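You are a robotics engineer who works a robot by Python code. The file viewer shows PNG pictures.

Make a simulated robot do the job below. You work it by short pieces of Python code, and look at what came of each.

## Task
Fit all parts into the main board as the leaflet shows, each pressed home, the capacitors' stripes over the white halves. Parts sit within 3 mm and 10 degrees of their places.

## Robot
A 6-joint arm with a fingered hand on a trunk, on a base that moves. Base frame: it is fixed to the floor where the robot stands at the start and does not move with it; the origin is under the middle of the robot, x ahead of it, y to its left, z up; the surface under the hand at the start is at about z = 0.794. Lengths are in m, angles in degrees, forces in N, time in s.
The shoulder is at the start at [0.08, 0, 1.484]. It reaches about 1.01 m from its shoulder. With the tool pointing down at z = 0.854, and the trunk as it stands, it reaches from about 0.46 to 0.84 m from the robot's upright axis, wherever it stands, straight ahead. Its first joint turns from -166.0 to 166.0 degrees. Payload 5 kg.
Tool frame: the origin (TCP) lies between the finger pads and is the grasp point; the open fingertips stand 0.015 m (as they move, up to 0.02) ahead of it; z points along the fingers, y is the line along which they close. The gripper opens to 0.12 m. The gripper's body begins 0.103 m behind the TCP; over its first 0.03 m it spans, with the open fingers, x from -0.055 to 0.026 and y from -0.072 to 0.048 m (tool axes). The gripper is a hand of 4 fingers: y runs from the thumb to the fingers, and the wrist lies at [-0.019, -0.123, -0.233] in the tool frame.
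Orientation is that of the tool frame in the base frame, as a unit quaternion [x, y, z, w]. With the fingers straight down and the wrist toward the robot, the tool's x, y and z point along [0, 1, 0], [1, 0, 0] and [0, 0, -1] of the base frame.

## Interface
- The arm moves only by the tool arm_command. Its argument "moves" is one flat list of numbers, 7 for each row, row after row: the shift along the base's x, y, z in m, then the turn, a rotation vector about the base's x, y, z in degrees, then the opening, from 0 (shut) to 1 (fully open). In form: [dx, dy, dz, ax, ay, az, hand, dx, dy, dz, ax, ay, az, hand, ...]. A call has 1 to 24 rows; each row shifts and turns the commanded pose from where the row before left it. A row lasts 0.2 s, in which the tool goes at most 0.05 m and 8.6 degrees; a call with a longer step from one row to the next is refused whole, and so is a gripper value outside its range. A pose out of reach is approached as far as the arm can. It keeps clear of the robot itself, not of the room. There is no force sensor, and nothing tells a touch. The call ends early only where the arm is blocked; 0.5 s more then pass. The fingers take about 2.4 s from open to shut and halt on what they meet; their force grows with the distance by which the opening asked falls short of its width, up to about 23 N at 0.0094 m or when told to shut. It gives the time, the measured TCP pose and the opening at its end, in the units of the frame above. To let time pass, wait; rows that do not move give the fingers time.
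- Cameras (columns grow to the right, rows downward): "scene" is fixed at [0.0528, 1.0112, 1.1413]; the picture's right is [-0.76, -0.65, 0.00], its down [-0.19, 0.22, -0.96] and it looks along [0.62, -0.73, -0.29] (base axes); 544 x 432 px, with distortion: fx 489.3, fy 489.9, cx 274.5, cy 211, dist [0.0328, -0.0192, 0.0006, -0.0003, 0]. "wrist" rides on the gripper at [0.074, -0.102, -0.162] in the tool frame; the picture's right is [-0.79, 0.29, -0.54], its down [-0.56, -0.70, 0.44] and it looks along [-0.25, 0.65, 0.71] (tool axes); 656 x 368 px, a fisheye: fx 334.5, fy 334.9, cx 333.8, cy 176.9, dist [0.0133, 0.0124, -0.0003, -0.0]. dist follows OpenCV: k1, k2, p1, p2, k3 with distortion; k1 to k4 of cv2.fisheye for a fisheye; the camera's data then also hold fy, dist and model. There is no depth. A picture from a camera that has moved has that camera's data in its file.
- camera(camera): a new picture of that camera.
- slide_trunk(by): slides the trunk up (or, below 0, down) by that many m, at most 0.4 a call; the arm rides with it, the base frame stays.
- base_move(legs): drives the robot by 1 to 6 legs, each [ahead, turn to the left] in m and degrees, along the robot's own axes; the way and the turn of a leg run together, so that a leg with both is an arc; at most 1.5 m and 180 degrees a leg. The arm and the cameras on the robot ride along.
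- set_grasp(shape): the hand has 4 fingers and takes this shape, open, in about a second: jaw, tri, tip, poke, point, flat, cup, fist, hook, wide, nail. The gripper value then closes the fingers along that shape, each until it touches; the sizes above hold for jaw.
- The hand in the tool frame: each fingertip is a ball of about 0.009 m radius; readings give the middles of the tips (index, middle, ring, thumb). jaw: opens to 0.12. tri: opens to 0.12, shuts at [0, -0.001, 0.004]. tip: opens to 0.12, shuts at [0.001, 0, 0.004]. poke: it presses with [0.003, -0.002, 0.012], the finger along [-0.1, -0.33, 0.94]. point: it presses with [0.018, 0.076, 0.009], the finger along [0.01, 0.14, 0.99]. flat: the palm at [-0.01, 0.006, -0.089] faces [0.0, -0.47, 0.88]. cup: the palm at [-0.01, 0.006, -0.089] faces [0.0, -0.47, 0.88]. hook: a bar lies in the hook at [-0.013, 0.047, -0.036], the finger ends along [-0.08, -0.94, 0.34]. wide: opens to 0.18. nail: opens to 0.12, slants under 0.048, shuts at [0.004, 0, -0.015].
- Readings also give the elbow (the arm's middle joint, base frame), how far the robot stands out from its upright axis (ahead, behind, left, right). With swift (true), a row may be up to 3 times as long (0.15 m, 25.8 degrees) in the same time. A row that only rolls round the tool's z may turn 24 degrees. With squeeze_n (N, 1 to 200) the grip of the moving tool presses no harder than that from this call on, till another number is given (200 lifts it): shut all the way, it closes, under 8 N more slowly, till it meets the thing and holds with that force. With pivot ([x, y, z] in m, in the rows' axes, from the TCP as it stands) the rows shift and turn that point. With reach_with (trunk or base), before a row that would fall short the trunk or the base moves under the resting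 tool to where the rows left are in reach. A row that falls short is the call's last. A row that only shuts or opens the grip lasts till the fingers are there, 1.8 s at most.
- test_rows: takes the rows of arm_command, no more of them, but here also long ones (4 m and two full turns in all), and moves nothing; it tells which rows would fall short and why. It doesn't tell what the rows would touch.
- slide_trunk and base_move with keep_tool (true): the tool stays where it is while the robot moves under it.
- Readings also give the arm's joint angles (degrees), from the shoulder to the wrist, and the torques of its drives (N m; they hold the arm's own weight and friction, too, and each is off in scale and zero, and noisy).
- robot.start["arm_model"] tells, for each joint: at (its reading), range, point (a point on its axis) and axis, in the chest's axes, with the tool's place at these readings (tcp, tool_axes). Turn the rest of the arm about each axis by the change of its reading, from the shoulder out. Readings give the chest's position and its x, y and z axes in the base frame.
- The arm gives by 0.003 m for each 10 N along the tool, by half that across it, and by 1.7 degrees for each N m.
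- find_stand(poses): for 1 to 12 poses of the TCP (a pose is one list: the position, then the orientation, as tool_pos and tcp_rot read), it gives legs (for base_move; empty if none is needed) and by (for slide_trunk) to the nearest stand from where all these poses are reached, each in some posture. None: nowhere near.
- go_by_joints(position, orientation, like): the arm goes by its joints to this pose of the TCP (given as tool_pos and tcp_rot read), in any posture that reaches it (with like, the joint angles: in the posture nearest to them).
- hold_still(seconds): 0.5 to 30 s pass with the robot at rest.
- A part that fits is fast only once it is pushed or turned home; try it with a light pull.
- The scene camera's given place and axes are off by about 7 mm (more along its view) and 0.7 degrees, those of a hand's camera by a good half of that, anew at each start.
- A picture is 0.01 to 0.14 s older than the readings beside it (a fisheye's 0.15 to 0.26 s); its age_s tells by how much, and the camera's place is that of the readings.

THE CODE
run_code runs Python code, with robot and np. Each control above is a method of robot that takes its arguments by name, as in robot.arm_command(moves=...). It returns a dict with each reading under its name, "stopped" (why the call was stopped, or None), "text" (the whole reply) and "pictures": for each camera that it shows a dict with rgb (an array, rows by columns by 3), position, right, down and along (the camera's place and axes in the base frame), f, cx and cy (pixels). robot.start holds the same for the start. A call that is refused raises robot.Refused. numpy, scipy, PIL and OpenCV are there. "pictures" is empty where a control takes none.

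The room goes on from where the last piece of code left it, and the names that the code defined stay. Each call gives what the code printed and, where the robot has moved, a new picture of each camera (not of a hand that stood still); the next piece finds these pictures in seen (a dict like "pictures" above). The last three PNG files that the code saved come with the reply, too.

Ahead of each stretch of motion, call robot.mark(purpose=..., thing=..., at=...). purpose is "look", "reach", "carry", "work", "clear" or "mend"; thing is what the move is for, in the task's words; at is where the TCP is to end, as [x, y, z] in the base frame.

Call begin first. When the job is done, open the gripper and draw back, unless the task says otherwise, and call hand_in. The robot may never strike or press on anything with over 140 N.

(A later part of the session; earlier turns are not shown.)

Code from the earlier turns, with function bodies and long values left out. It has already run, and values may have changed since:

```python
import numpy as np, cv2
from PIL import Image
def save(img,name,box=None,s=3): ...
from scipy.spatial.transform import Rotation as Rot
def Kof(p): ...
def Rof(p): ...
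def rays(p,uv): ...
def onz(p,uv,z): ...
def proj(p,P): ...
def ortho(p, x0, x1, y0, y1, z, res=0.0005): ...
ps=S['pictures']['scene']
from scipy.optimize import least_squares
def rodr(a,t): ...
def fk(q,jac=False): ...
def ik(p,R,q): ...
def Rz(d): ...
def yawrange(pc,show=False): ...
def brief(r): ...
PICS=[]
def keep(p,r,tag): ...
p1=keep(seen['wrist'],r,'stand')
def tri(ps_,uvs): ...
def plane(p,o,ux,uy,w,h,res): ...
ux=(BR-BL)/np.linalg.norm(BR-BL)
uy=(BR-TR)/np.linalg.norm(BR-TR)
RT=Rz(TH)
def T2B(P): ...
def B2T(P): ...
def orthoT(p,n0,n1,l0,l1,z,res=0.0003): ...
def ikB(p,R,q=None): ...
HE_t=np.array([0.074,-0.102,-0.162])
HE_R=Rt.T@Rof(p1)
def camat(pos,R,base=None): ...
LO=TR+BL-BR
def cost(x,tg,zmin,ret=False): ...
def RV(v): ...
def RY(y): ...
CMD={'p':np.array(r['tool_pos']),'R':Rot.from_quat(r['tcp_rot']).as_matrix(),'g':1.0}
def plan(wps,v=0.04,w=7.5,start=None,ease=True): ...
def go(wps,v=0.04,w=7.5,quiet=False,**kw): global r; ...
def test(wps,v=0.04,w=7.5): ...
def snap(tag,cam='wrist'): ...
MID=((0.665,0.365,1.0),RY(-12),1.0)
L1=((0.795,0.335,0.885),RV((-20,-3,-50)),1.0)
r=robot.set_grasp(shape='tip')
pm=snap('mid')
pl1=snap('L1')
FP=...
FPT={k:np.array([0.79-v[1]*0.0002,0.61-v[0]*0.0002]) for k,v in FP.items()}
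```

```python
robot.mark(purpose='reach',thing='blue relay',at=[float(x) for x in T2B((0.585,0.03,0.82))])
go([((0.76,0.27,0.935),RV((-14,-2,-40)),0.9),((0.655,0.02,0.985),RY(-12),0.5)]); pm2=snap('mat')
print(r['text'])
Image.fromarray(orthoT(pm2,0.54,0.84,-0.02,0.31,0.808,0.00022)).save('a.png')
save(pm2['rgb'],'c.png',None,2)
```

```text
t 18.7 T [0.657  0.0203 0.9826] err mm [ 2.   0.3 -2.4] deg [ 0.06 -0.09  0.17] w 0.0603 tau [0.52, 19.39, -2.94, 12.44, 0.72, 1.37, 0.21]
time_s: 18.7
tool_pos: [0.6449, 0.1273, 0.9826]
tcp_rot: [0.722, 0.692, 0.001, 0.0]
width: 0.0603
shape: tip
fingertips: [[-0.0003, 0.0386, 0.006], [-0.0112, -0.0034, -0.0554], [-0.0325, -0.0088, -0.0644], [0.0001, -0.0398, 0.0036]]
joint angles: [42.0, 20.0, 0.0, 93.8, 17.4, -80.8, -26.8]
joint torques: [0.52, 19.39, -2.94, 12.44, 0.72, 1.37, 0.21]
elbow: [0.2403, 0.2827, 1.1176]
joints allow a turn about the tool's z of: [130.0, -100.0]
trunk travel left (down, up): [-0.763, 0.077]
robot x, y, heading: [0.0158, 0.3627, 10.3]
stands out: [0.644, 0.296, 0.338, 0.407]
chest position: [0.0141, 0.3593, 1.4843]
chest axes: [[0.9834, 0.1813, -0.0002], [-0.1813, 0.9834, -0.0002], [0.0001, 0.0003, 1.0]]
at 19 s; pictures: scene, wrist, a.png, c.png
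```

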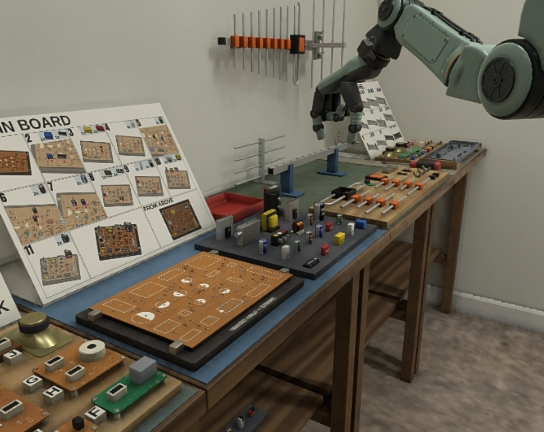

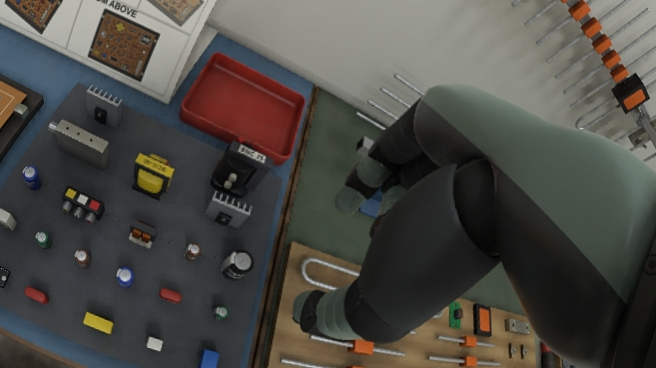

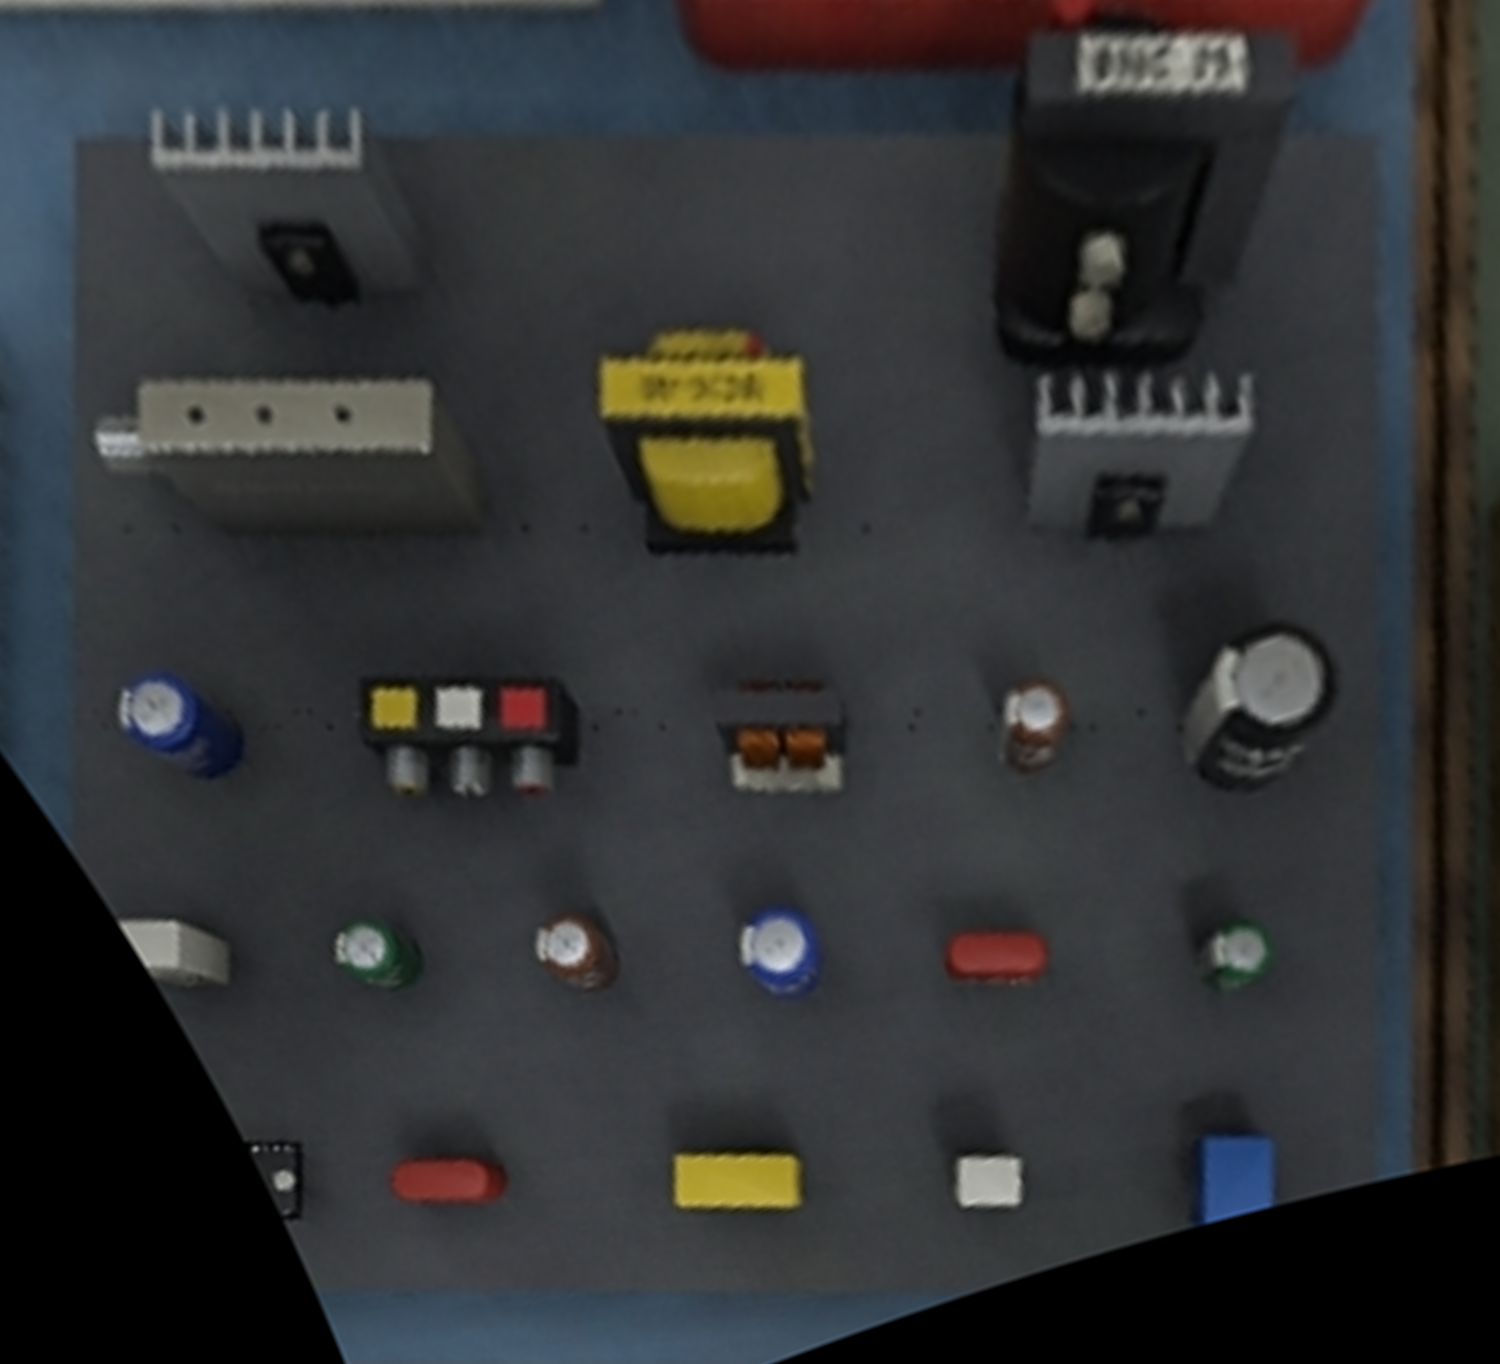

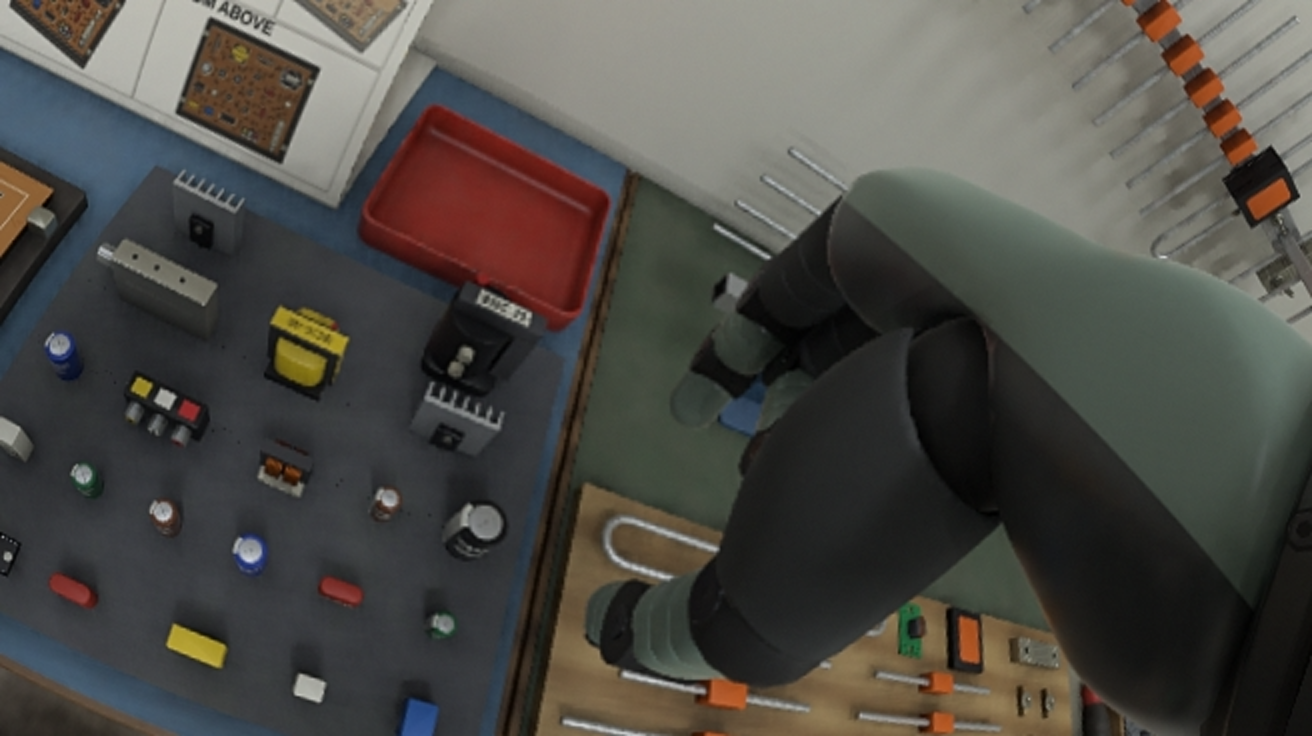

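```python
def o2uv(p,px,n1,l1,z,res): return proj(p,T2B([n1-px[1]*res,l1-px[0]*res,z]))[0]
def c2uv(px,o,s): return np.array([(px[0]+.5)/s-.5+o[0],(px[1]+.5)/s-.5+o[1]])
A_=dict(green1=(364,945),brown1=(567,943),blue2=(779,943),red2=(997,953),green2=(1243,946),red1=(445,1179),yellow=(736,1180),white2=(989,1181),relay=(1237,1182),brown2=(1037,705),big=(1280,676),av=(458,708),choke=(782,708),
  blue1=(157,705),trafo=(702,388),tuner=(286,414),hs1=(257,150),hs2=(1145,412),fly=(1163,63),icdot=(284,1181))
B_=dict(green1=(328,555),brown1=(467,445),blue2=(590,365),red2=(710,340),green2=(838,243),red1=(662,607),yellow=(840,467),white2=(972,346),relay=(1092,305),brown2=(478,236),big=(590,105),av=(115,458),choke=(335,315),hs2=(270,75),icdot=(545,763))
B2_=dict(blue1=(497,423),trafo=(532,248),tuner=(410,318),hs1=(268,290),fly=(557,100))
TOP0={}
for k in A_:
    u1=o2uv(pm2,A_[k],0.84,0.31,0.808,0.00022); u2=c2uv(B_[k],(270,195),12) if k in B_ else c2uv(B2_[k],(180,170),6)
    X,e=tri([pm2,ps],[u1,u2]); TOP0[k]=(B2T(X),u1,u2); print(k,B2T(X).round(4),e)
def gray(p):
    if '_g' not in p: p['_g']=p['rgb'].astype(np.float32)
    return p['_g']
def patch(p,X,e1,e2,half,res):
    a=np.arange(-half,half+1)*res; A,B=np.meshgrid(a,a)
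    uv=proj(p,(X+A[...,None]*e1+B[...,None]*e2).reshape(-1,3)).astype(np.float32)
    h,w=p['rgb'].shape[:2]
    ok=(uv[:,0]>=0)&(uv[:,0]<=w-1)&(uv[:,1]>=0)&(uv[:,1]<=h-1)
    return cv2.remap(gray(p),uv[:,0].reshape(A.shape),uv[:,1].reshape(A.shape),cv2.INTER_CUBIC,borderMode=cv2.BORDER_REPLICATE),ok.reshape(A.shape)
def match(pa,Xa,pb,Xb,e1,e2,size=0.012,srch=0.006,res=0.0004,blur=1.0):
    h=int(size/res); s=int(srch/res)
    a,oa=patch(pa,Xa,e1,e2,h,res); b,ob=patch(pb,Xb,e1,e2,h+s,res)
    if oa.mean()<0.98 or ob[s:-s,s:-s].mean()<0.98: return None,0
    if blur: a=cv2.GaussianBlur(a,(0,0),blur); b=cv2.GaussianBlur(b,(0,0),blur)
    m=cv2.matchTemplate(b,a,cv2.TM_CCOEFF_NORMED); j,i=np.unravel_index(m.argmax(),m.shape)
    if i in(0,2*s) or j in(0,2*s): return None,0
    di=0.5*(m[j,i-1]-m[j,i+1])/(m[j,i-1]-2*m[j,i]+m[j,i+1]); dj=0.5*(m[j-1,i]-m[j+1,i])/(m[j-1,i]-2*m[j,i]+m[j+1,i])
    return proj(pb,Xb+(i+di-s)*res*e1+(j+dj-s)*res*e2)[0],m[j,i]
EN,EL,EZ=T2B([1,0,0]),T2B([0,1,0]),np.array([0,0,1.])
V={'stand':p1,'mid':pm,'L1':pl1,'mat':pm2,'scene':ps}
PTS={}; OBS=[]
for k,v in FPT.items():
    X=T2B([*v,0.808]); PTS['b_'+k]=X; OBS.append(('mid','b_'+k,proj(pm,X)[0],0.2))
    sz={'fly':0.028,'trafo':0.024,'tuner':0.022,'hsL':0.022,'hsR':0.024,'av':0.024,'ic':0.022,'choke':0.018,'big':0.017,'yellow':0.016}.get(k,0.014)
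    for vn in('stand','scene','L1','mat'):
        uv,sc_=match(pm,X,V[vn],X,EN,EL,sz,0.012 if vn=='scene' else 0.006,blur=1.5)
        if uv is not None and sc_>0.7: OBS.append((vn,'b_'+k,uv,0.25))
for i,u in enumerate(np.arange(0.04,0.41,0.04)):
  for j,v in enumerate(np.arange(0.05,0.29,0.037)):
    X=LO+u*ux+v*uy; ref=None
    for vn in('L1','mat','mid','stand'):
        uv=proj(V[vn],X)[0]
        if 25<uv[0]<320 and 25<uv[1]<340: ref=vn;break
    if ref is None: continue
    a,_=patch(V[ref],X,ux,uy,35,0.0005); g=cv2.GaussianBlur(a.mean(2),(0,0),3); gy,gx=np.gradient(g)
    if np.linalg.eigvalsh([[np.mean(gx*gx),np.mean(gx*gy)],[np.mean(gx*gy),np.mean(gy*gy)]])[0]<0.6: continue
    o=[]
    for vn in V:
        if vn==ref: continue
        if vn!='scene' and proj(V[vn],X)[0][0]>335 and vn!='stand': continue
        uv,sc_=match(V[ref],X,V[vn],X,ux,uy,0.018,0.012,0.0005,2)
        if uv is not None and sc_>0.85: o.append((vn,'l%d_%d'%(i,j),uv,0.3))
    if o: PTS['l%d_%d'%(i,j)]=X; OBS+=o+[(ref,'l%d_%d'%(i,j),proj(V[ref],X)[0],0.3)]
for k,(XT,u1,u2) in TOP0.items():
    PTS['t_'+k]=T2B(XT); OBS+=[('mat','t_'+k,u1,0.4),('scene','t_'+k,u2,0.8)]
    X=onz(pm2,[u1],XT[2])[0]
    for vn in('stand','mid','L1'):
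        uv,sc_=match(pm2,X,V[vn],X,EN,EL,0.007,0.005,0.0003,1.5)
        if uv is not None and sc_>0.85: OBS.append((vn,'t_'+k,uv,0.5)); print(k,vn,round(float(sc_),2),(uv-proj(V[vn],X)[0]).round(1))
from collections import Counter
print(Counter((o[0],o[1][0]) for o in OBS))
```

```text
green1 [0.6294 0.2254 0.8203] [array([-0. ,  0.7]), array([-0.3, -0.1])]
brown1 [0.6284 0.181  0.8256] [array([0. , 1.2]), array([-0.5, -0.2])]
blue2 [0.6281 0.1368 0.8266] [array([0. , 1.4]), array([-0.6, -0.1])]
red2 [0.6272 0.0908 0.8182] [array([0.1, 1.5]), array([-0.7, -0.1])]
green2 [0.6271 0.0389 0.8223] [array([0.3, 2.5]), array([-1.1, -0.1])]
red1 [0.5795 0.2093 0.8161] [array([0. , 1.1]), array([-0.5, -0.1])]
yellow [0.5785 0.1461 0.8202] [array([0.1, 2. ]), array([-0.9, -0.1])]
white2 [0.578  0.0928 0.8259] [array([0.3, 2.1]), array([-0.9, -0. ])]
relay [0.5776 0.0393 0.8185] [array([0.4, 2.4]), array([-1.1,  0. ])]
brown2 [0.677  0.0832 0.8275] [array([0. , 1.4]), array([-0.6, -0.2])]
big [0.6783 0.0361 0.8404] [array([0.1, 1.6]), array([-0.7, -0.2])]
av [0.6796 0.2054 0.8211] [array([-0. ,  0.3]), array([-0.1, -0.1])]
choke [0.677  0.1362 0.8272] [array([-0.,  1.]), array([-0.4, -0.2])]
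blue1 [0.6791 0.2671 0.8252] [array([-0. ,  0.1]), array([-0., -0.])]
trafo [0.737  0.1516 0.8424] [array([ 0.1, -0.9]), array([0.4, 0.2])]
tuner [0.7326 0.2345 0.8407] [array([ 0.1, -0.8]), array([0.3, 0.2])]
hs1 [0.7851 0.2401 0.8425] [array([ 0.2, -1.7]), array([0.7, 0.6])]
hs2 [0.7296 0.0641 0.8451] [array([-0. ,  0.3]), array([-0.1, -0. ])]
fly [0.779  0.0656 0.872 ] [array([ 0.1, -0.9]), array([0.3, 0.2])]
icdot [0.5795 0.2488 0.804 ] [array([-0. ,  0.9]), array([-0.4, -0.1])]
green1 stand 0.97 [1.7 0.5]
brown1 stand 0.96 [1.8 0.7]
brown1 mid 0.94 [-2.7 -1.4]
av stand 0.99 [1.8 0.1]
blue1 stand 0.98 [2.1 0.4]
trafo stand 0.96 [ 2.  -0.1]
tuner stand 0.94 [ 1.9 -0.2]
hs1 stand 0.89 [-2.1 -2.9]
hs1 mid 0.91 [ 0.3 -1.1]
hs1 L1 0.91 [-1. -4.]
fly stand 0.91 [ 1.5 -0.6]
Counter({('scene', 'l'): 41, ('stand', 'l'): 40, ('mid', 'b'): 21, ('mid', 'l'): 21, ('mat', 't'): 20, ('scene', 't'): 20, ('L1', 'l'): 18, ('scene', 'b'): 15, ('stand', 't'): 8, ('mat', 'l'): 7, ('mid', 't'): 2, ('L1', 't'): 1})
at 19 s; pictures: none, as the robot has not moved
```

```python
OBS=[o for o in OBS if not(o[1][0]=='b' and o[0]!='mid') and not(o[1]=='t_hs1' and o[0] in('stand','L1','mid'))]
for k,v in FPT.items():
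    X=onz(pm,[proj(pm,T2B([*v,0.808]))[0]],0.799)[0]; PTS['b_'+k]=X
    sz={'fly':0.028,'trafo':0.024,'tuner':0.022,'hsL':0.022,'hsR':0.024,'av':0.024,'ic':0.022,'choke':0.018,'big':0.017,'yellow':0.016}.get(k,0.014)
    for vn in('stand','scene','L1','mat'):
        uv,sc_=match(pm,X,V[vn],X,EN,EL,sz,0.02 if vn=='scene' else 0.008,blur=1.5)
        if uv is not None and sc_>0.7: OBS.append((vn,'b_'+k,uv,0.25 if vn!='scene' else 0.35))
print(Counter((o[0],o[1][0]) for o in OBS))
def setpose(p,pos,C):
    q=dict(p); q['position']=pos; q['right'],q['down'],q['along']=C[:,0],C[:,1],C[:,2]; return q
def toolread(p):
    Ra=Rot.from_quat(p['tcp_rot']).as_matrix(); Rb=Rof(p)@HE_R.T
    R=Rot.from_matrix([Ra,Rb]).mean().as_matrix()
    return 0.5*(p['tool_pos']+p['position']-R@HE_t),R
from scipy.sparse import lil_matrix
def BA(V,PTS,OBS,planes=('b',),verbose=True,extra=None):
    vn=list(V); pn=sorted({o[1] for o in OBS}); vi={k:i for i,k in enumerate(vn)}; pi={k:i for i,k in enumerate(pn)}
    TRD={k:toolread(V[k]) for k in vn if k!='scene'}
    nv=len(vn); P0=np.array([PTS[k] for k in pn])
    by={k:[o for o in OBS if o[0]==k] for k in vn}
    idx={k:np.array([pi[o[1]] for o in by[k]],int) for k in vn}; UV={k:np.array([o[2] for o in by[k]]).reshape(-1,2) for k in vn}; SG={k:np.array([o[3] for o in by[k]]) for k in vn}
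    pl=[np.array([i for k,i in pi.items() if k[0]==c],int) for c in planes]
    def cams(x):
        he=x[:6]; out={}; tl={}
        for k in vn:
            d=x[6+6*vi[k]:12+6*vi[k]]
            if k=='scene': out[k]=setpose(V[k],V[k]['position']+d[:3]*1e-3,Rot.from_rotvec(np.radians(d[3:])).as_matrix()@Rof(V[k]))
            else:
                pos=TRD[k][0]+d[:3]*1e-3; R=Rot.from_rotvec(np.radians(d[3:])).as_matrix()@TRD[k][1]; tl[k]=(pos,R)
                out[k]=setpose(V[k],pos+R@(HE_t+he[:3]*1e-3),R@Rot.from_rotvec(np.radians(he[3:])).as_matrix()@HE_R)
        return out,tl
    def f(x):
        C,tl=cams(x); P=P0+x[6+6*nv:].reshape(-1,3)*1e-3; res=[x[:3]/3.0,x[3:6]/0.35]
        for k in vn:
            d=x[6+6*vi[k]:12+6*vi[k]]
            res.append(d/([8,8,8,.8,.8,.8] if k=='scene' else [.55,.55,.55,.07,.07,.07]))
            if len(idx[k]):
                e=((proj(C[k],P[idx[k]])-UV[k])/SG[k][:,None]).ravel(); res.append(np.sign(e)*np.sqrt(2*4*(np.sqrt(1+e*e/4)-1)))
        for ii in pl:
            if len(ii): res.append((P[ii,2]-P[ii,2].mean())/0.00005)
        if extra: res.append(extra(x,C,tl,{k:P[i] for k,i in pi.items()}))
        return np.concatenate(res)
    s=least_squares(f,np.zeros(6+6*nv+3*len(pn)),method='trf',max_nfev=25)
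    C,tl=cams(s.x); P=P0+s.x[6+6*nv:].reshape(-1,3)*1e-3; cov=np.linalg.pinv(s.jac.T@s.jac)
    if verbose:
        print('HE',s.x[:6].round(2),'+-',np.sqrt(np.diag(cov)[:6]).round(2))
        for k in vn: print(k,s.x[6+6*vi[k]:12+6*vi[k]].round(2),'rms px',np.sqrt(np.mean((proj(C[k],P[idx[k]])-UV[k])**2)).round(2),len(idx[k]))
    return s.x[:6],C,{k:P[i] for k,i in pi.items()},tl
import time; t0=time.time()
he,C,P,tl=BA(V,PTS,OBS); print(time.time()-t0)
for k in P:
    if k[0]!='l': print(k,(B2T(P[k])*1000).round(1))
```

```text
Counter({('scene', 'l'): 41, ('stand', 'l'): 40, ('mid', 'b'): 21, ('mid', 'l'): 21, ('mat', 't'): 20, ('scene', 't'): 20, ('L1', 'l'): 18, ('scene', 'b'): 14, ('stand', 'b'): 12, ('mat', 'l'): 7, ('stand', 't'): 7, ('mid', 't'): 1})
HE [ 1.89  4.22 -1.93 -0.01  0.44 -0.  ] +- [1.25 1.51 2.5  0.11 0.1  0.13]
stand [ 0.46  1.79  0.12  0.07 -0.03  0.21] rms px 0.1 59
mid [-0.34 -1.25  0.21 -0.03 -0.01 -0.11] rms px 0.07 43
L1 [ 0.2   0.17 -0.43  0.03  0.01 -0.1 ] rms px 0.14 18
mat [-0.35 -0.7   0.07 -0.01 -0.   -0.02] rms px 0.08 27
scene [ 8.04 -1.63  4.42  0.25  0.59  0.3 ] rms px 0.14 75
7.626017332077026
b_av [597.6 420.4 807.7]
b_big [685.7 571.3 807.7]
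b_blueA [689.6 530.4 807.7]
b_blueB [691.3 491.6 807.7]
b_brownA [713.3 452.1 807.7]
b_brownB [677.4 454.1 807.7]
b_choke [642.1 571.2 807.7]
b_fly [738.7 380.4 807.7]
b_greenA [649.7 495.7 807.7]
b_greenB [639.6 450.1 807.7]
b_hsL [739.4 564.9 807.7]
b_hsR [748.8 447.8 807.7]
b_ic [605.8 481.8 807.7]
b_redA [692.9 410.3 807.7]
b_redB [649.3 410.4 807.7]
b_relay [603.9 530.7 807.7]
b_trafo [741.1 507.4 807.7]
b_tuner [623.4 362.8 807.7]
b_whiteA [688.9 364.5 807.7]
b_whiteB [645.8 532.7 807.7]
b_yellow [602.2 571.4 807.7]
t_av [686.2 209.8 817.9]
t_big [686.8  37.1 834.5]
t_blue1 [685.2 272.  823.4]
t_blue2 [634.7 140.2 822.9]
t_brown1 [634.7 185.2 822.8]
t_brown2 [685.1  85.5 822.4]
t_choke [684.5 139.6 822.8]
t_fly [788.7  66.1 865.1]
t_green1 [635.2 230.  818. ]
t_green2 [634.7  40.9 817.6]
t_hs1 [792.5 244.5 838.5]
t_hs2 [738.5  65.2 838.8]
t_icdot [584.9 253.6 802.4]
t_red1 [585.  213.8 814. ]
t_red2 [634.   93.6 814. ]
t_relay [584.2  41.7 814.8]
t_trafo [744.2 154.5 837.9]
t_tuner [739.4 238.9 837.5]
t_white2 [584.3  95.8 822.7]
t_yellow [584.6 150.  817.5]
at 19 s; pictures: none, as the robot has not moved
```

```python
def ball(p,c,rad=0.009,n=40):
    d=c-p['position']; D=np.linalg.norm(d); d/=D; a=np.cross(d,[0.3,0.5,0.8]); a/=np.linalg.norm(a); b=np.cross(d,a); t=np.linspace(0,2*np.pi,n)
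    return proj(p,c+rad*(np.cos(t)[:,None]*a+np.sin(t)[:,None]*b))
def overlay(p,box,s,lines,gain=1.0,col=None):
    img=p['rgb'][box[1]:box[3],box[0]:box[2]]
    img=np.clip(cv2.resize(np.ascontiguousarray(img),None,fx=s,fy=s,interpolation=cv2.INTER_CUBIC).astype(float)*gain,0,255).astype(np.uint8)
    for i,L in enumerate(lines):
        q=((np.array(L)-box[:2]+0.5)*s-0.5)
        cv2.polylines(img,[(q*16).astype(np.int32)],False,(col[i] if col else (255,0,255)),1,cv2.LINE_AA,4)
    return img
SC=C['scene']
def scn(p): return setpose(p,SC['position'],Rof(SC))
psm=scn(seen['scene'])
pos,R=tl['mat']; tips=np.array(pm2['tips']); TW=pos+tips@R.T
Image.fromarray(overlay(C['mat'],(270,150,410,350),6,[ball(C['mat'],c) for c in TW],1.5)).save('a.png')
Image.fromarray(overlay(psm,(295,90,385,160),12,[ball(psm,c) for c in TW],1.3)).save('b.png')
```

```text
at 19 s; pictures: a.png, b.png
```

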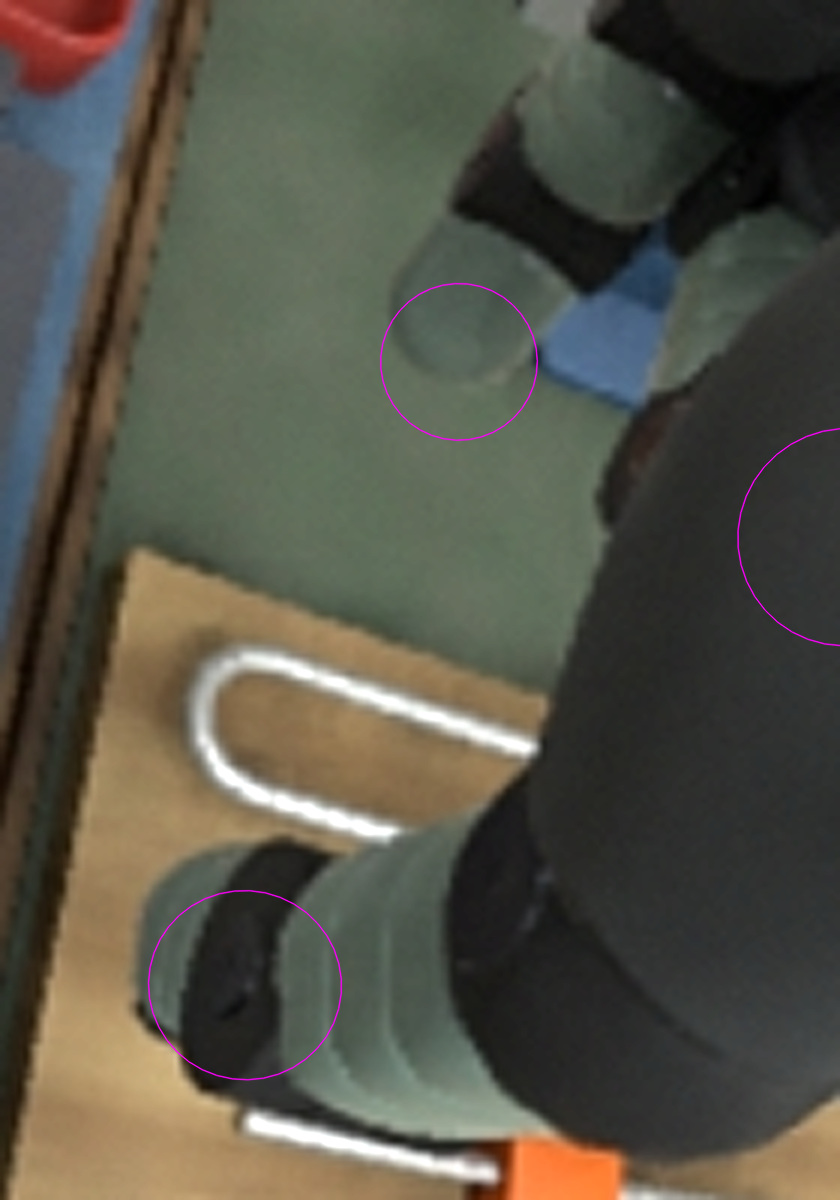

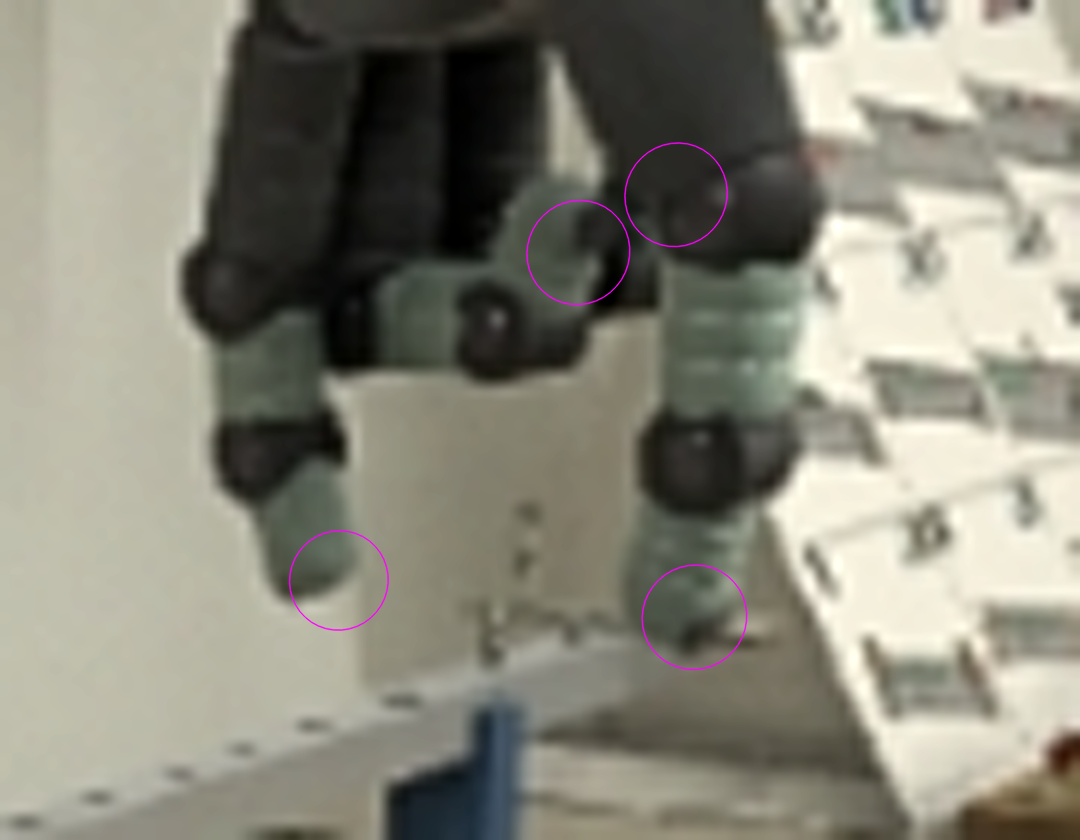

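```python
TIPOBS=[('scene','mat',0,c2uv((318,552),(295,90),12),0.7),('scene','mat',3,c2uv((683,602),(295,90),12),0.7),
        ('mat','mat',0,c2uv((462,305),(270,150),6),2.0),('mat','mat',3,c2uv((228,942),(270,150),6),2.5)]
def extra(x,C,tl,P):
    o=[]
    for cam,v,i,uv,sg in TIPOBS:
        pos,R=tl[v]; o.append((proj(C[cam],pos+R@np.array(V[v]['tips'][i]))[0]-uv)/sg)
    return np.concatenate(o)
he,C,P,tl=BA(V,PTS,OBS,extra=extra); SC=C['scene']; print(extra(None,C,tl,P).round(1))
for k in P:
    if k[0]!='l': print(k,(B2T(P[k])*1000).round(1))
ZB=P['b_av'][2]
print(B2T(onz(C['mat'],[o2uv(pm2,(76,137),0.84,0.31,0.808,0.00022),o2uv(pm2,(1380,137),0.84,0.31,0.808,0.00022),o2uv(pm2,(800,1293),0.84,0.31,0.808,0.00022)],ZB-0.01)))
X,e=tri([C['mat'],SC],[o2uv(pm2,(76,137),0.84,0.31,0.808,0.00022),c2uv((88,447),(180,170),6)]); print(B2T(X),e)
X,e=tri([C['mat'],C['stand']],[o2uv(pm2,(76,137),0.84,0.31,0.808,0.00022),o2uv(p1,(712,133),0.88,0.65,0.808,0.0005)]); print(B2T(X),e)
Image.fromarray(orthoT(C['mat'],0.555,0.66,0.015,0.29,P['t_relay'][2],0.00018)).save('a.png')
```

```text
HE [-0.61  2.26  1.29  0.08  0.51 -0.07] +- [0.92 0.91 1.07 0.1  0.1  0.12]
stand [ 0.19  2.16  0.12  0.09 -0.02  0.22] rms px 0.1 59
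mid [-0.52 -1.27  0.46 -0.03 -0.01 -0.11] rms px 0.08 43
L1 [ 0.59 -0.17 -0.63  0.02  0.01 -0.1 ] rms px 0.14 18
mat [-0.28 -0.69  0.04 -0.02 -0.   -0.01] rms px 0.07 27
scene [ 5.19 -4.05  2.22  0.3   0.64  0.34] rms px 0.14 75
[ 0.5  1.  -0.7 -0.6  0.4  1.7  1.5  0.5]
b_av [594.6 418.9 804.6]
b_big [682.6 570.  804.6]
b_blueA [686.5 529.  804.6]
b_blueB [688.2 490.2 804.6]
b_brownA [710.3 450.8 804.6]
b_brownB [674.4 452.7 804.6]
b_choke [638.9 569.8 804.6]
b_fly [735.7 379.1 804.6]
b_greenA [646.6 494.3 804.6]
b_greenB [636.6 448.7 804.6]
b_hsL [736.3 563.7 804.6]
b_hsR [745.7 446.5 804.6]
b_ic [602.8 480.4 804.6]
b_redA [689.9 408.9 804.6]
b_redB [646.3 409.  804.6]
b_relay [600.8 529.3 804.6]
b_trafo [738.  506.1 804.6]
b_tuner [620.4 361.4 804.6]
b_whiteA [685.9 363.1 804.6]
b_whiteB [642.7 531.3 804.6]
b_yellow [599.1 570.1 804.6]
t_av [683.4 208.4 814.4]
t_big [684.2  35.6 830.9]
t_blue1 [682.3 270.6 820. ]
t_blue2 [631.9 138.7 819.4]
t_brown1 [632.  183.7 819.3]
t_brown2 [682.4  84.1 818.8]
t_choke [681.7 138.1 819.3]
t_fly [786.2  64.7 861.4]
t_green1 [632.3 228.6 814.6]
t_green2 [632.1  39.4 814. ]
t_hs1 [789.7 243.2 835. ]
t_hs2 [735.9  63.8 835.2]
t_icdot [581.9 252.2 799.1]
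t_red1 [582.1 212.3 810.7]
t_red2 [631.3  92.  810.5]
t_relay [581.5  40.1 811.2]
t_trafo [741.5 153.1 834.3]
t_tuner [736.6 237.6 834. ]
t_white2 [581.5  94.2 819.2]
t_yellow [581.8 148.4 814. ]
[[0.82108735 0.30198706 0.79455223]
 [0.81954404 0.0041321  0.79455223]
 [0.55652771 0.13597397 0.79455223]]
[0.82118889 0.30223877 0.79330939] [array([-0.1,  0.5]), array([-0.3, -0.2])]
[0.8204692  0.3016014  0.79529274] [array([-0.1,  0. ]), array([ 0., -0.])]
at 19 s; pictures: a.png
```

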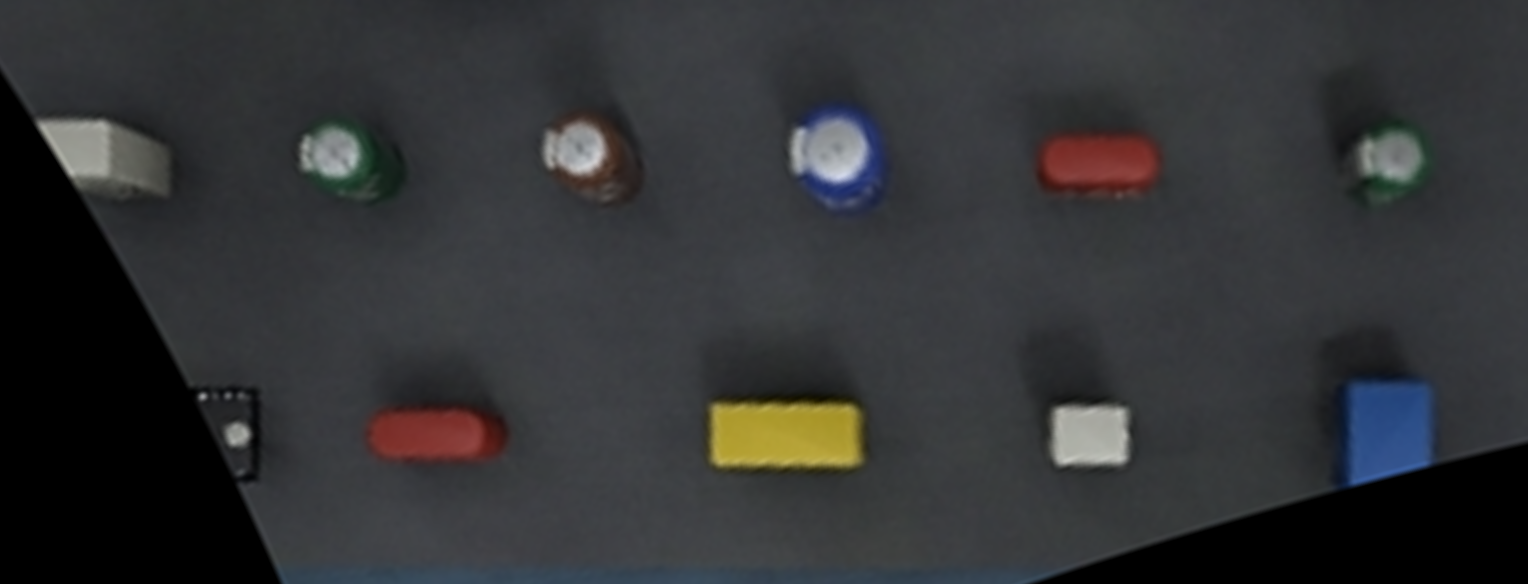

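```python
HE=he.copy()
def cam_from_tool(p,pos,R): return setpose(p,pos+R@(HE_t+HE[:3]*1e-3),R@Rot.from_rotvec(np.radians(HE[3:])).as_matrix()@HE_R)
def tool_from_cam(c):
    R=Rof(c)@(Rot.from_rotvec(np.radians(HE[3:])).as_matrix()@HE_R).T
    return c['position']-R@(HE_t+HE[:3]*1e-3),R
def cal(p): return cam_from_tool(p,*toolread(p))
def shot(tag):
    p=snap(tag); p['scene']=robot.camera(camera='scene')['pictures']['scene']; p['cmd']=(CMD['p'].copy(),CMD['R'].copy()); return p
def boxlines(p,cT,dn,dl,h,yaw=0,R=None):
    c=T2B(cT); R=RT@Rz(yaw) if R is None else R
    q=lambda z:np.array([c+R@np.array([a*dn/2,b*dl/2,z]) for a,b in((1,1),(1,-1),(-1,-1),(-1,1),(1,1))])
    b,t=q(0),q(h)
    return [proj(p,b),proj(p,t)]+[proj(p,[b[i],t[i]]) for i in range(4)]
ZM=0.7945
go([((0.60,0.035,0.89),RY(-3),0.34),((0.5816,0.040,0.845),RY(0),0.3)]); p=shot('relay_hover')
print(r['fingertips'])
c=cal(p); pos,R=toolread(p); TW=pos+np.array(p['tips'])@R.T
L=[ball(c,TW[0]),ball(c,TW[3])]+boxlines(c,(0.5816,0.0398,ZM),0.0195,0.015,0.016)+boxlines(c,(0.5815,0.0942,ZM),0.011,0.0135,0.025)+boxlines(c,(0.5818,0.1484,ZM),0.011,0.026,0.02)
Image.fromarray(overlay(c,(120,140,400,368),5,L,1.4)).save('a.png')
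s_=scn(p['scene']); Image.fromarray(overlay(s_,(320,170,400,240),14,[ball(s_,TW[0]),ball(s_,TW[3])]+boxlines(s_,(0.5816,0.0398,ZM),0.0195,0.015,0.016),1.3)).save('b.png')
```

```text
t 20.3 T [0.5813 0.0406 0.8445] err mm [-0.3  0.6 -0.5] deg [-0.01 -0.16  0.01] w 0.0354 tau [0.4, 15.66, -3.1, 12.13, 1.22, 0.9, 0.22]
[[-0.0003, 0.0277, 0.005], [-0.0112, -0.0044, -0.0544], [-0.0324, -0.0082, -0.0653], [-0.0009, -0.0284, 0.0029]]
at 20 s; pictures: scene, wrist, a.png, b.png
```

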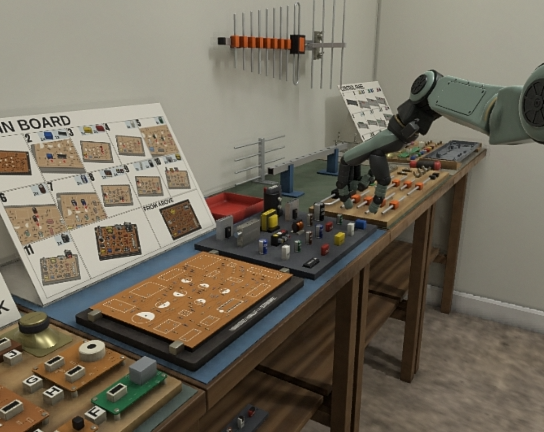

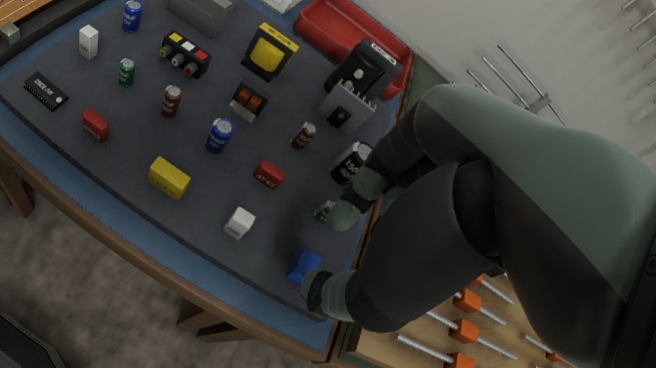

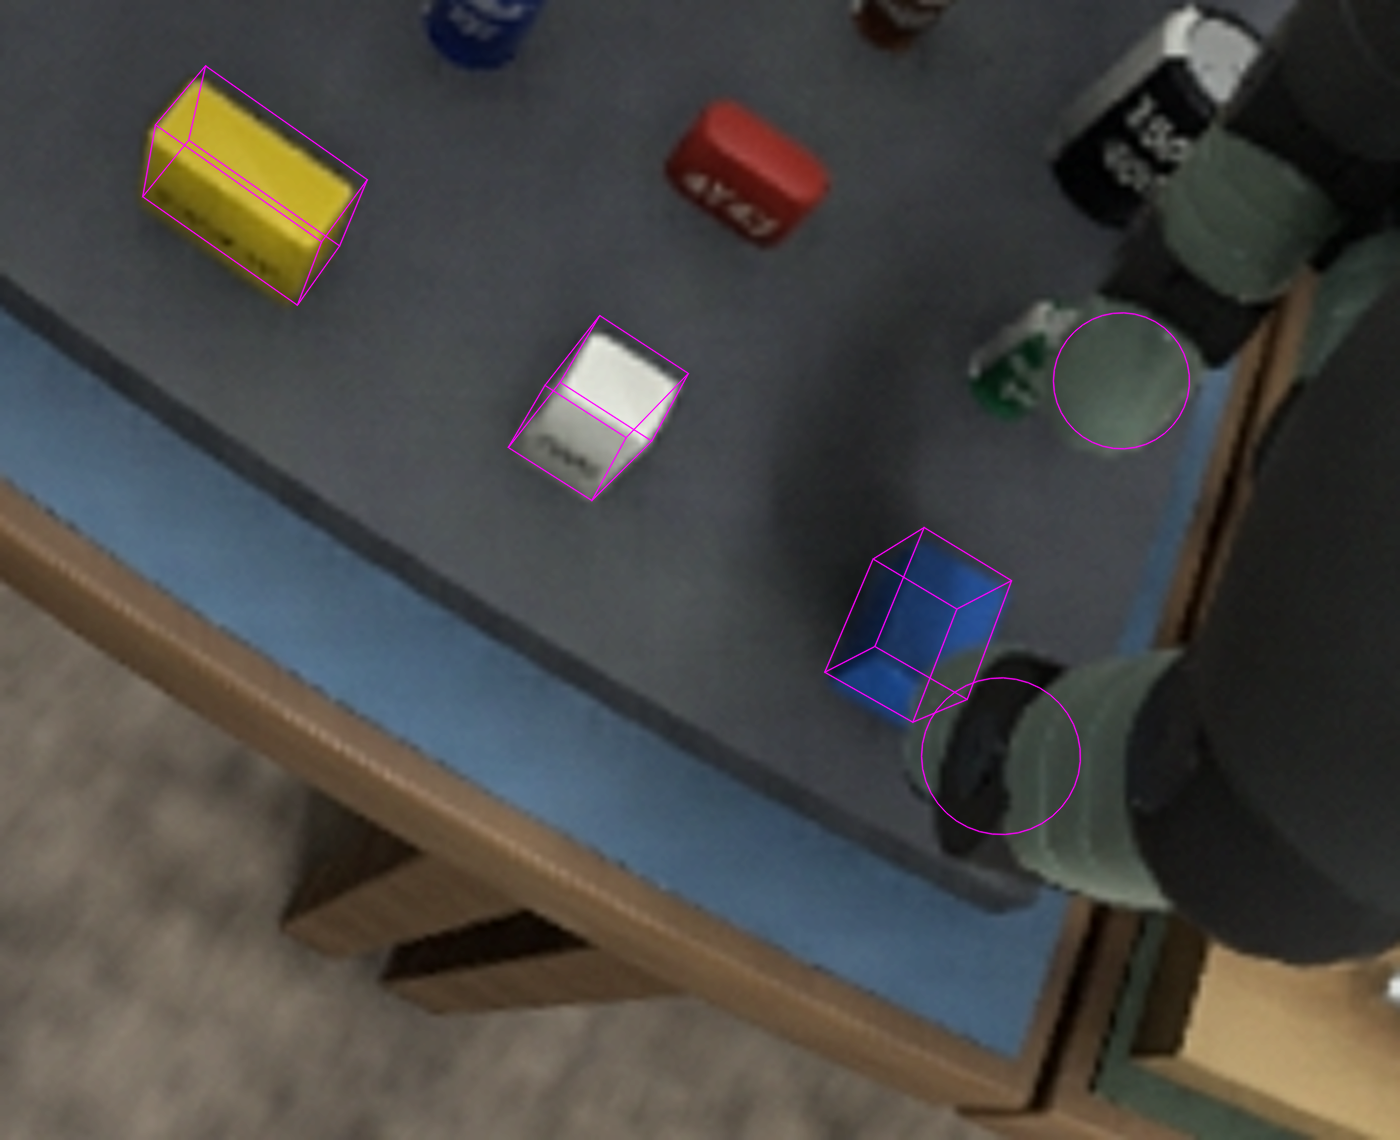

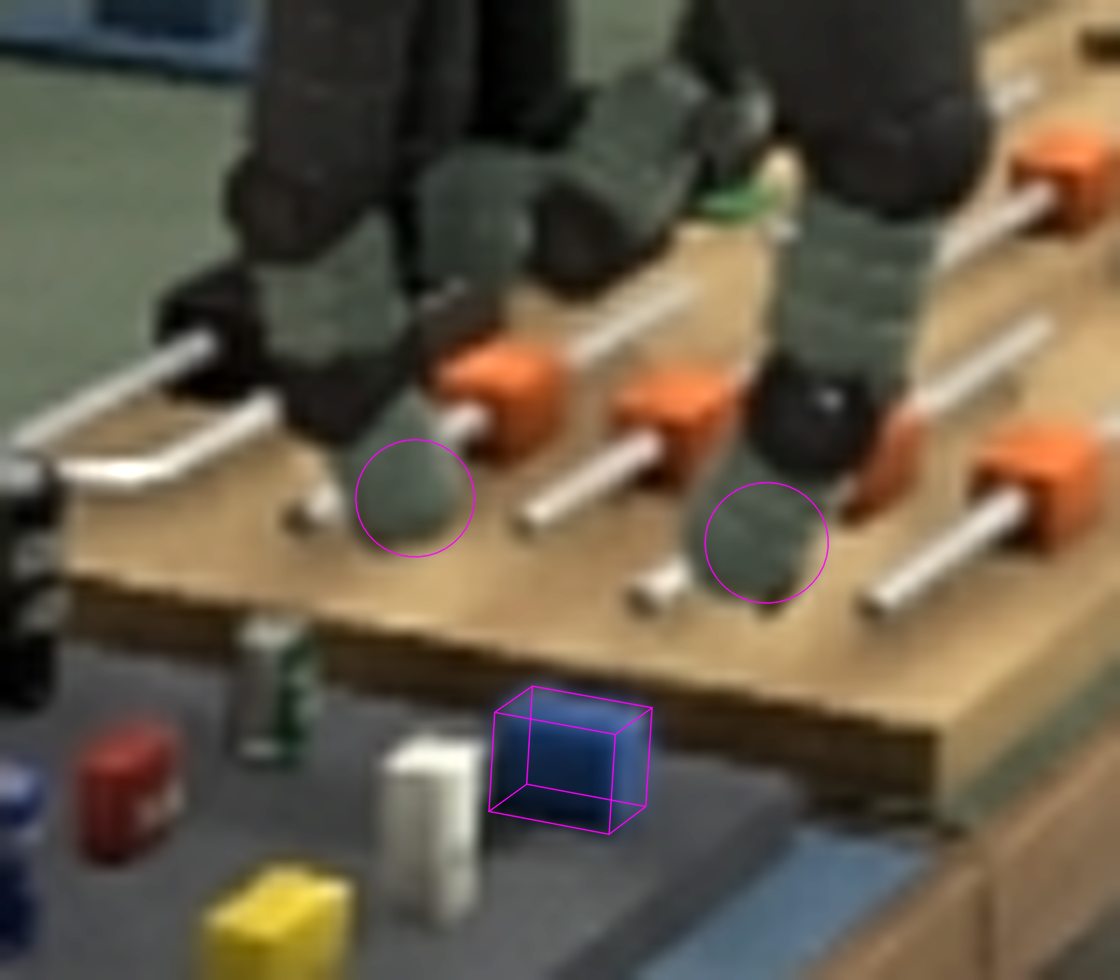

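```python
def grip(g,sq=None,n=1):
    global r
    kw={} if sq is None else {'squeeze_n':sq}
    r=robot.arm_command(moves=[0,0,0,0,0,0,g]*n,**kw); CMD['g']=g
    print('t %.1f'%r['time_s'],'grip w',r['width'],'tips',r['fingertips'][0],r['fingertips'][3],'err',(B2T(np.array(r['tool_pos'])-CMD['p'])*1000).round(1),r['stopped'])
go([((0.581,0.040,0.8108),RY(0),0.3,0.018)])
grip(0.0,15); pg=shot('relay_grip')
def view(p,lines=None,box=(260,190,400,320),s=7,gain=1.5):
    return overlay(p,box,s,lines or [],gain)
Image.fromarray(view(pg)).save('a.png')
Image.fromarray(overlay(pg['scene'],(320,170,400,240),14,[],1.3)).save('b.png')
```

```text
t 21.3 T [0.5813 0.0395 0.8102] err mm [ 0.3 -0.5 -0.6] deg [ 0.07 -0.09  0.01] w 0.0361 tau [1.62, 14.98, -2.98, 12.48, 1.32, 1.0, 0.22]
t 23.0 grip w 0.0178 tips [0.0026, 0.015, 0.0055] [-0.0004, -0.0191, 0.0032] err [ 0.5 -0.5 -0.5] None
at 23 s; pictures: scene, wrist, a.png, b.png
```

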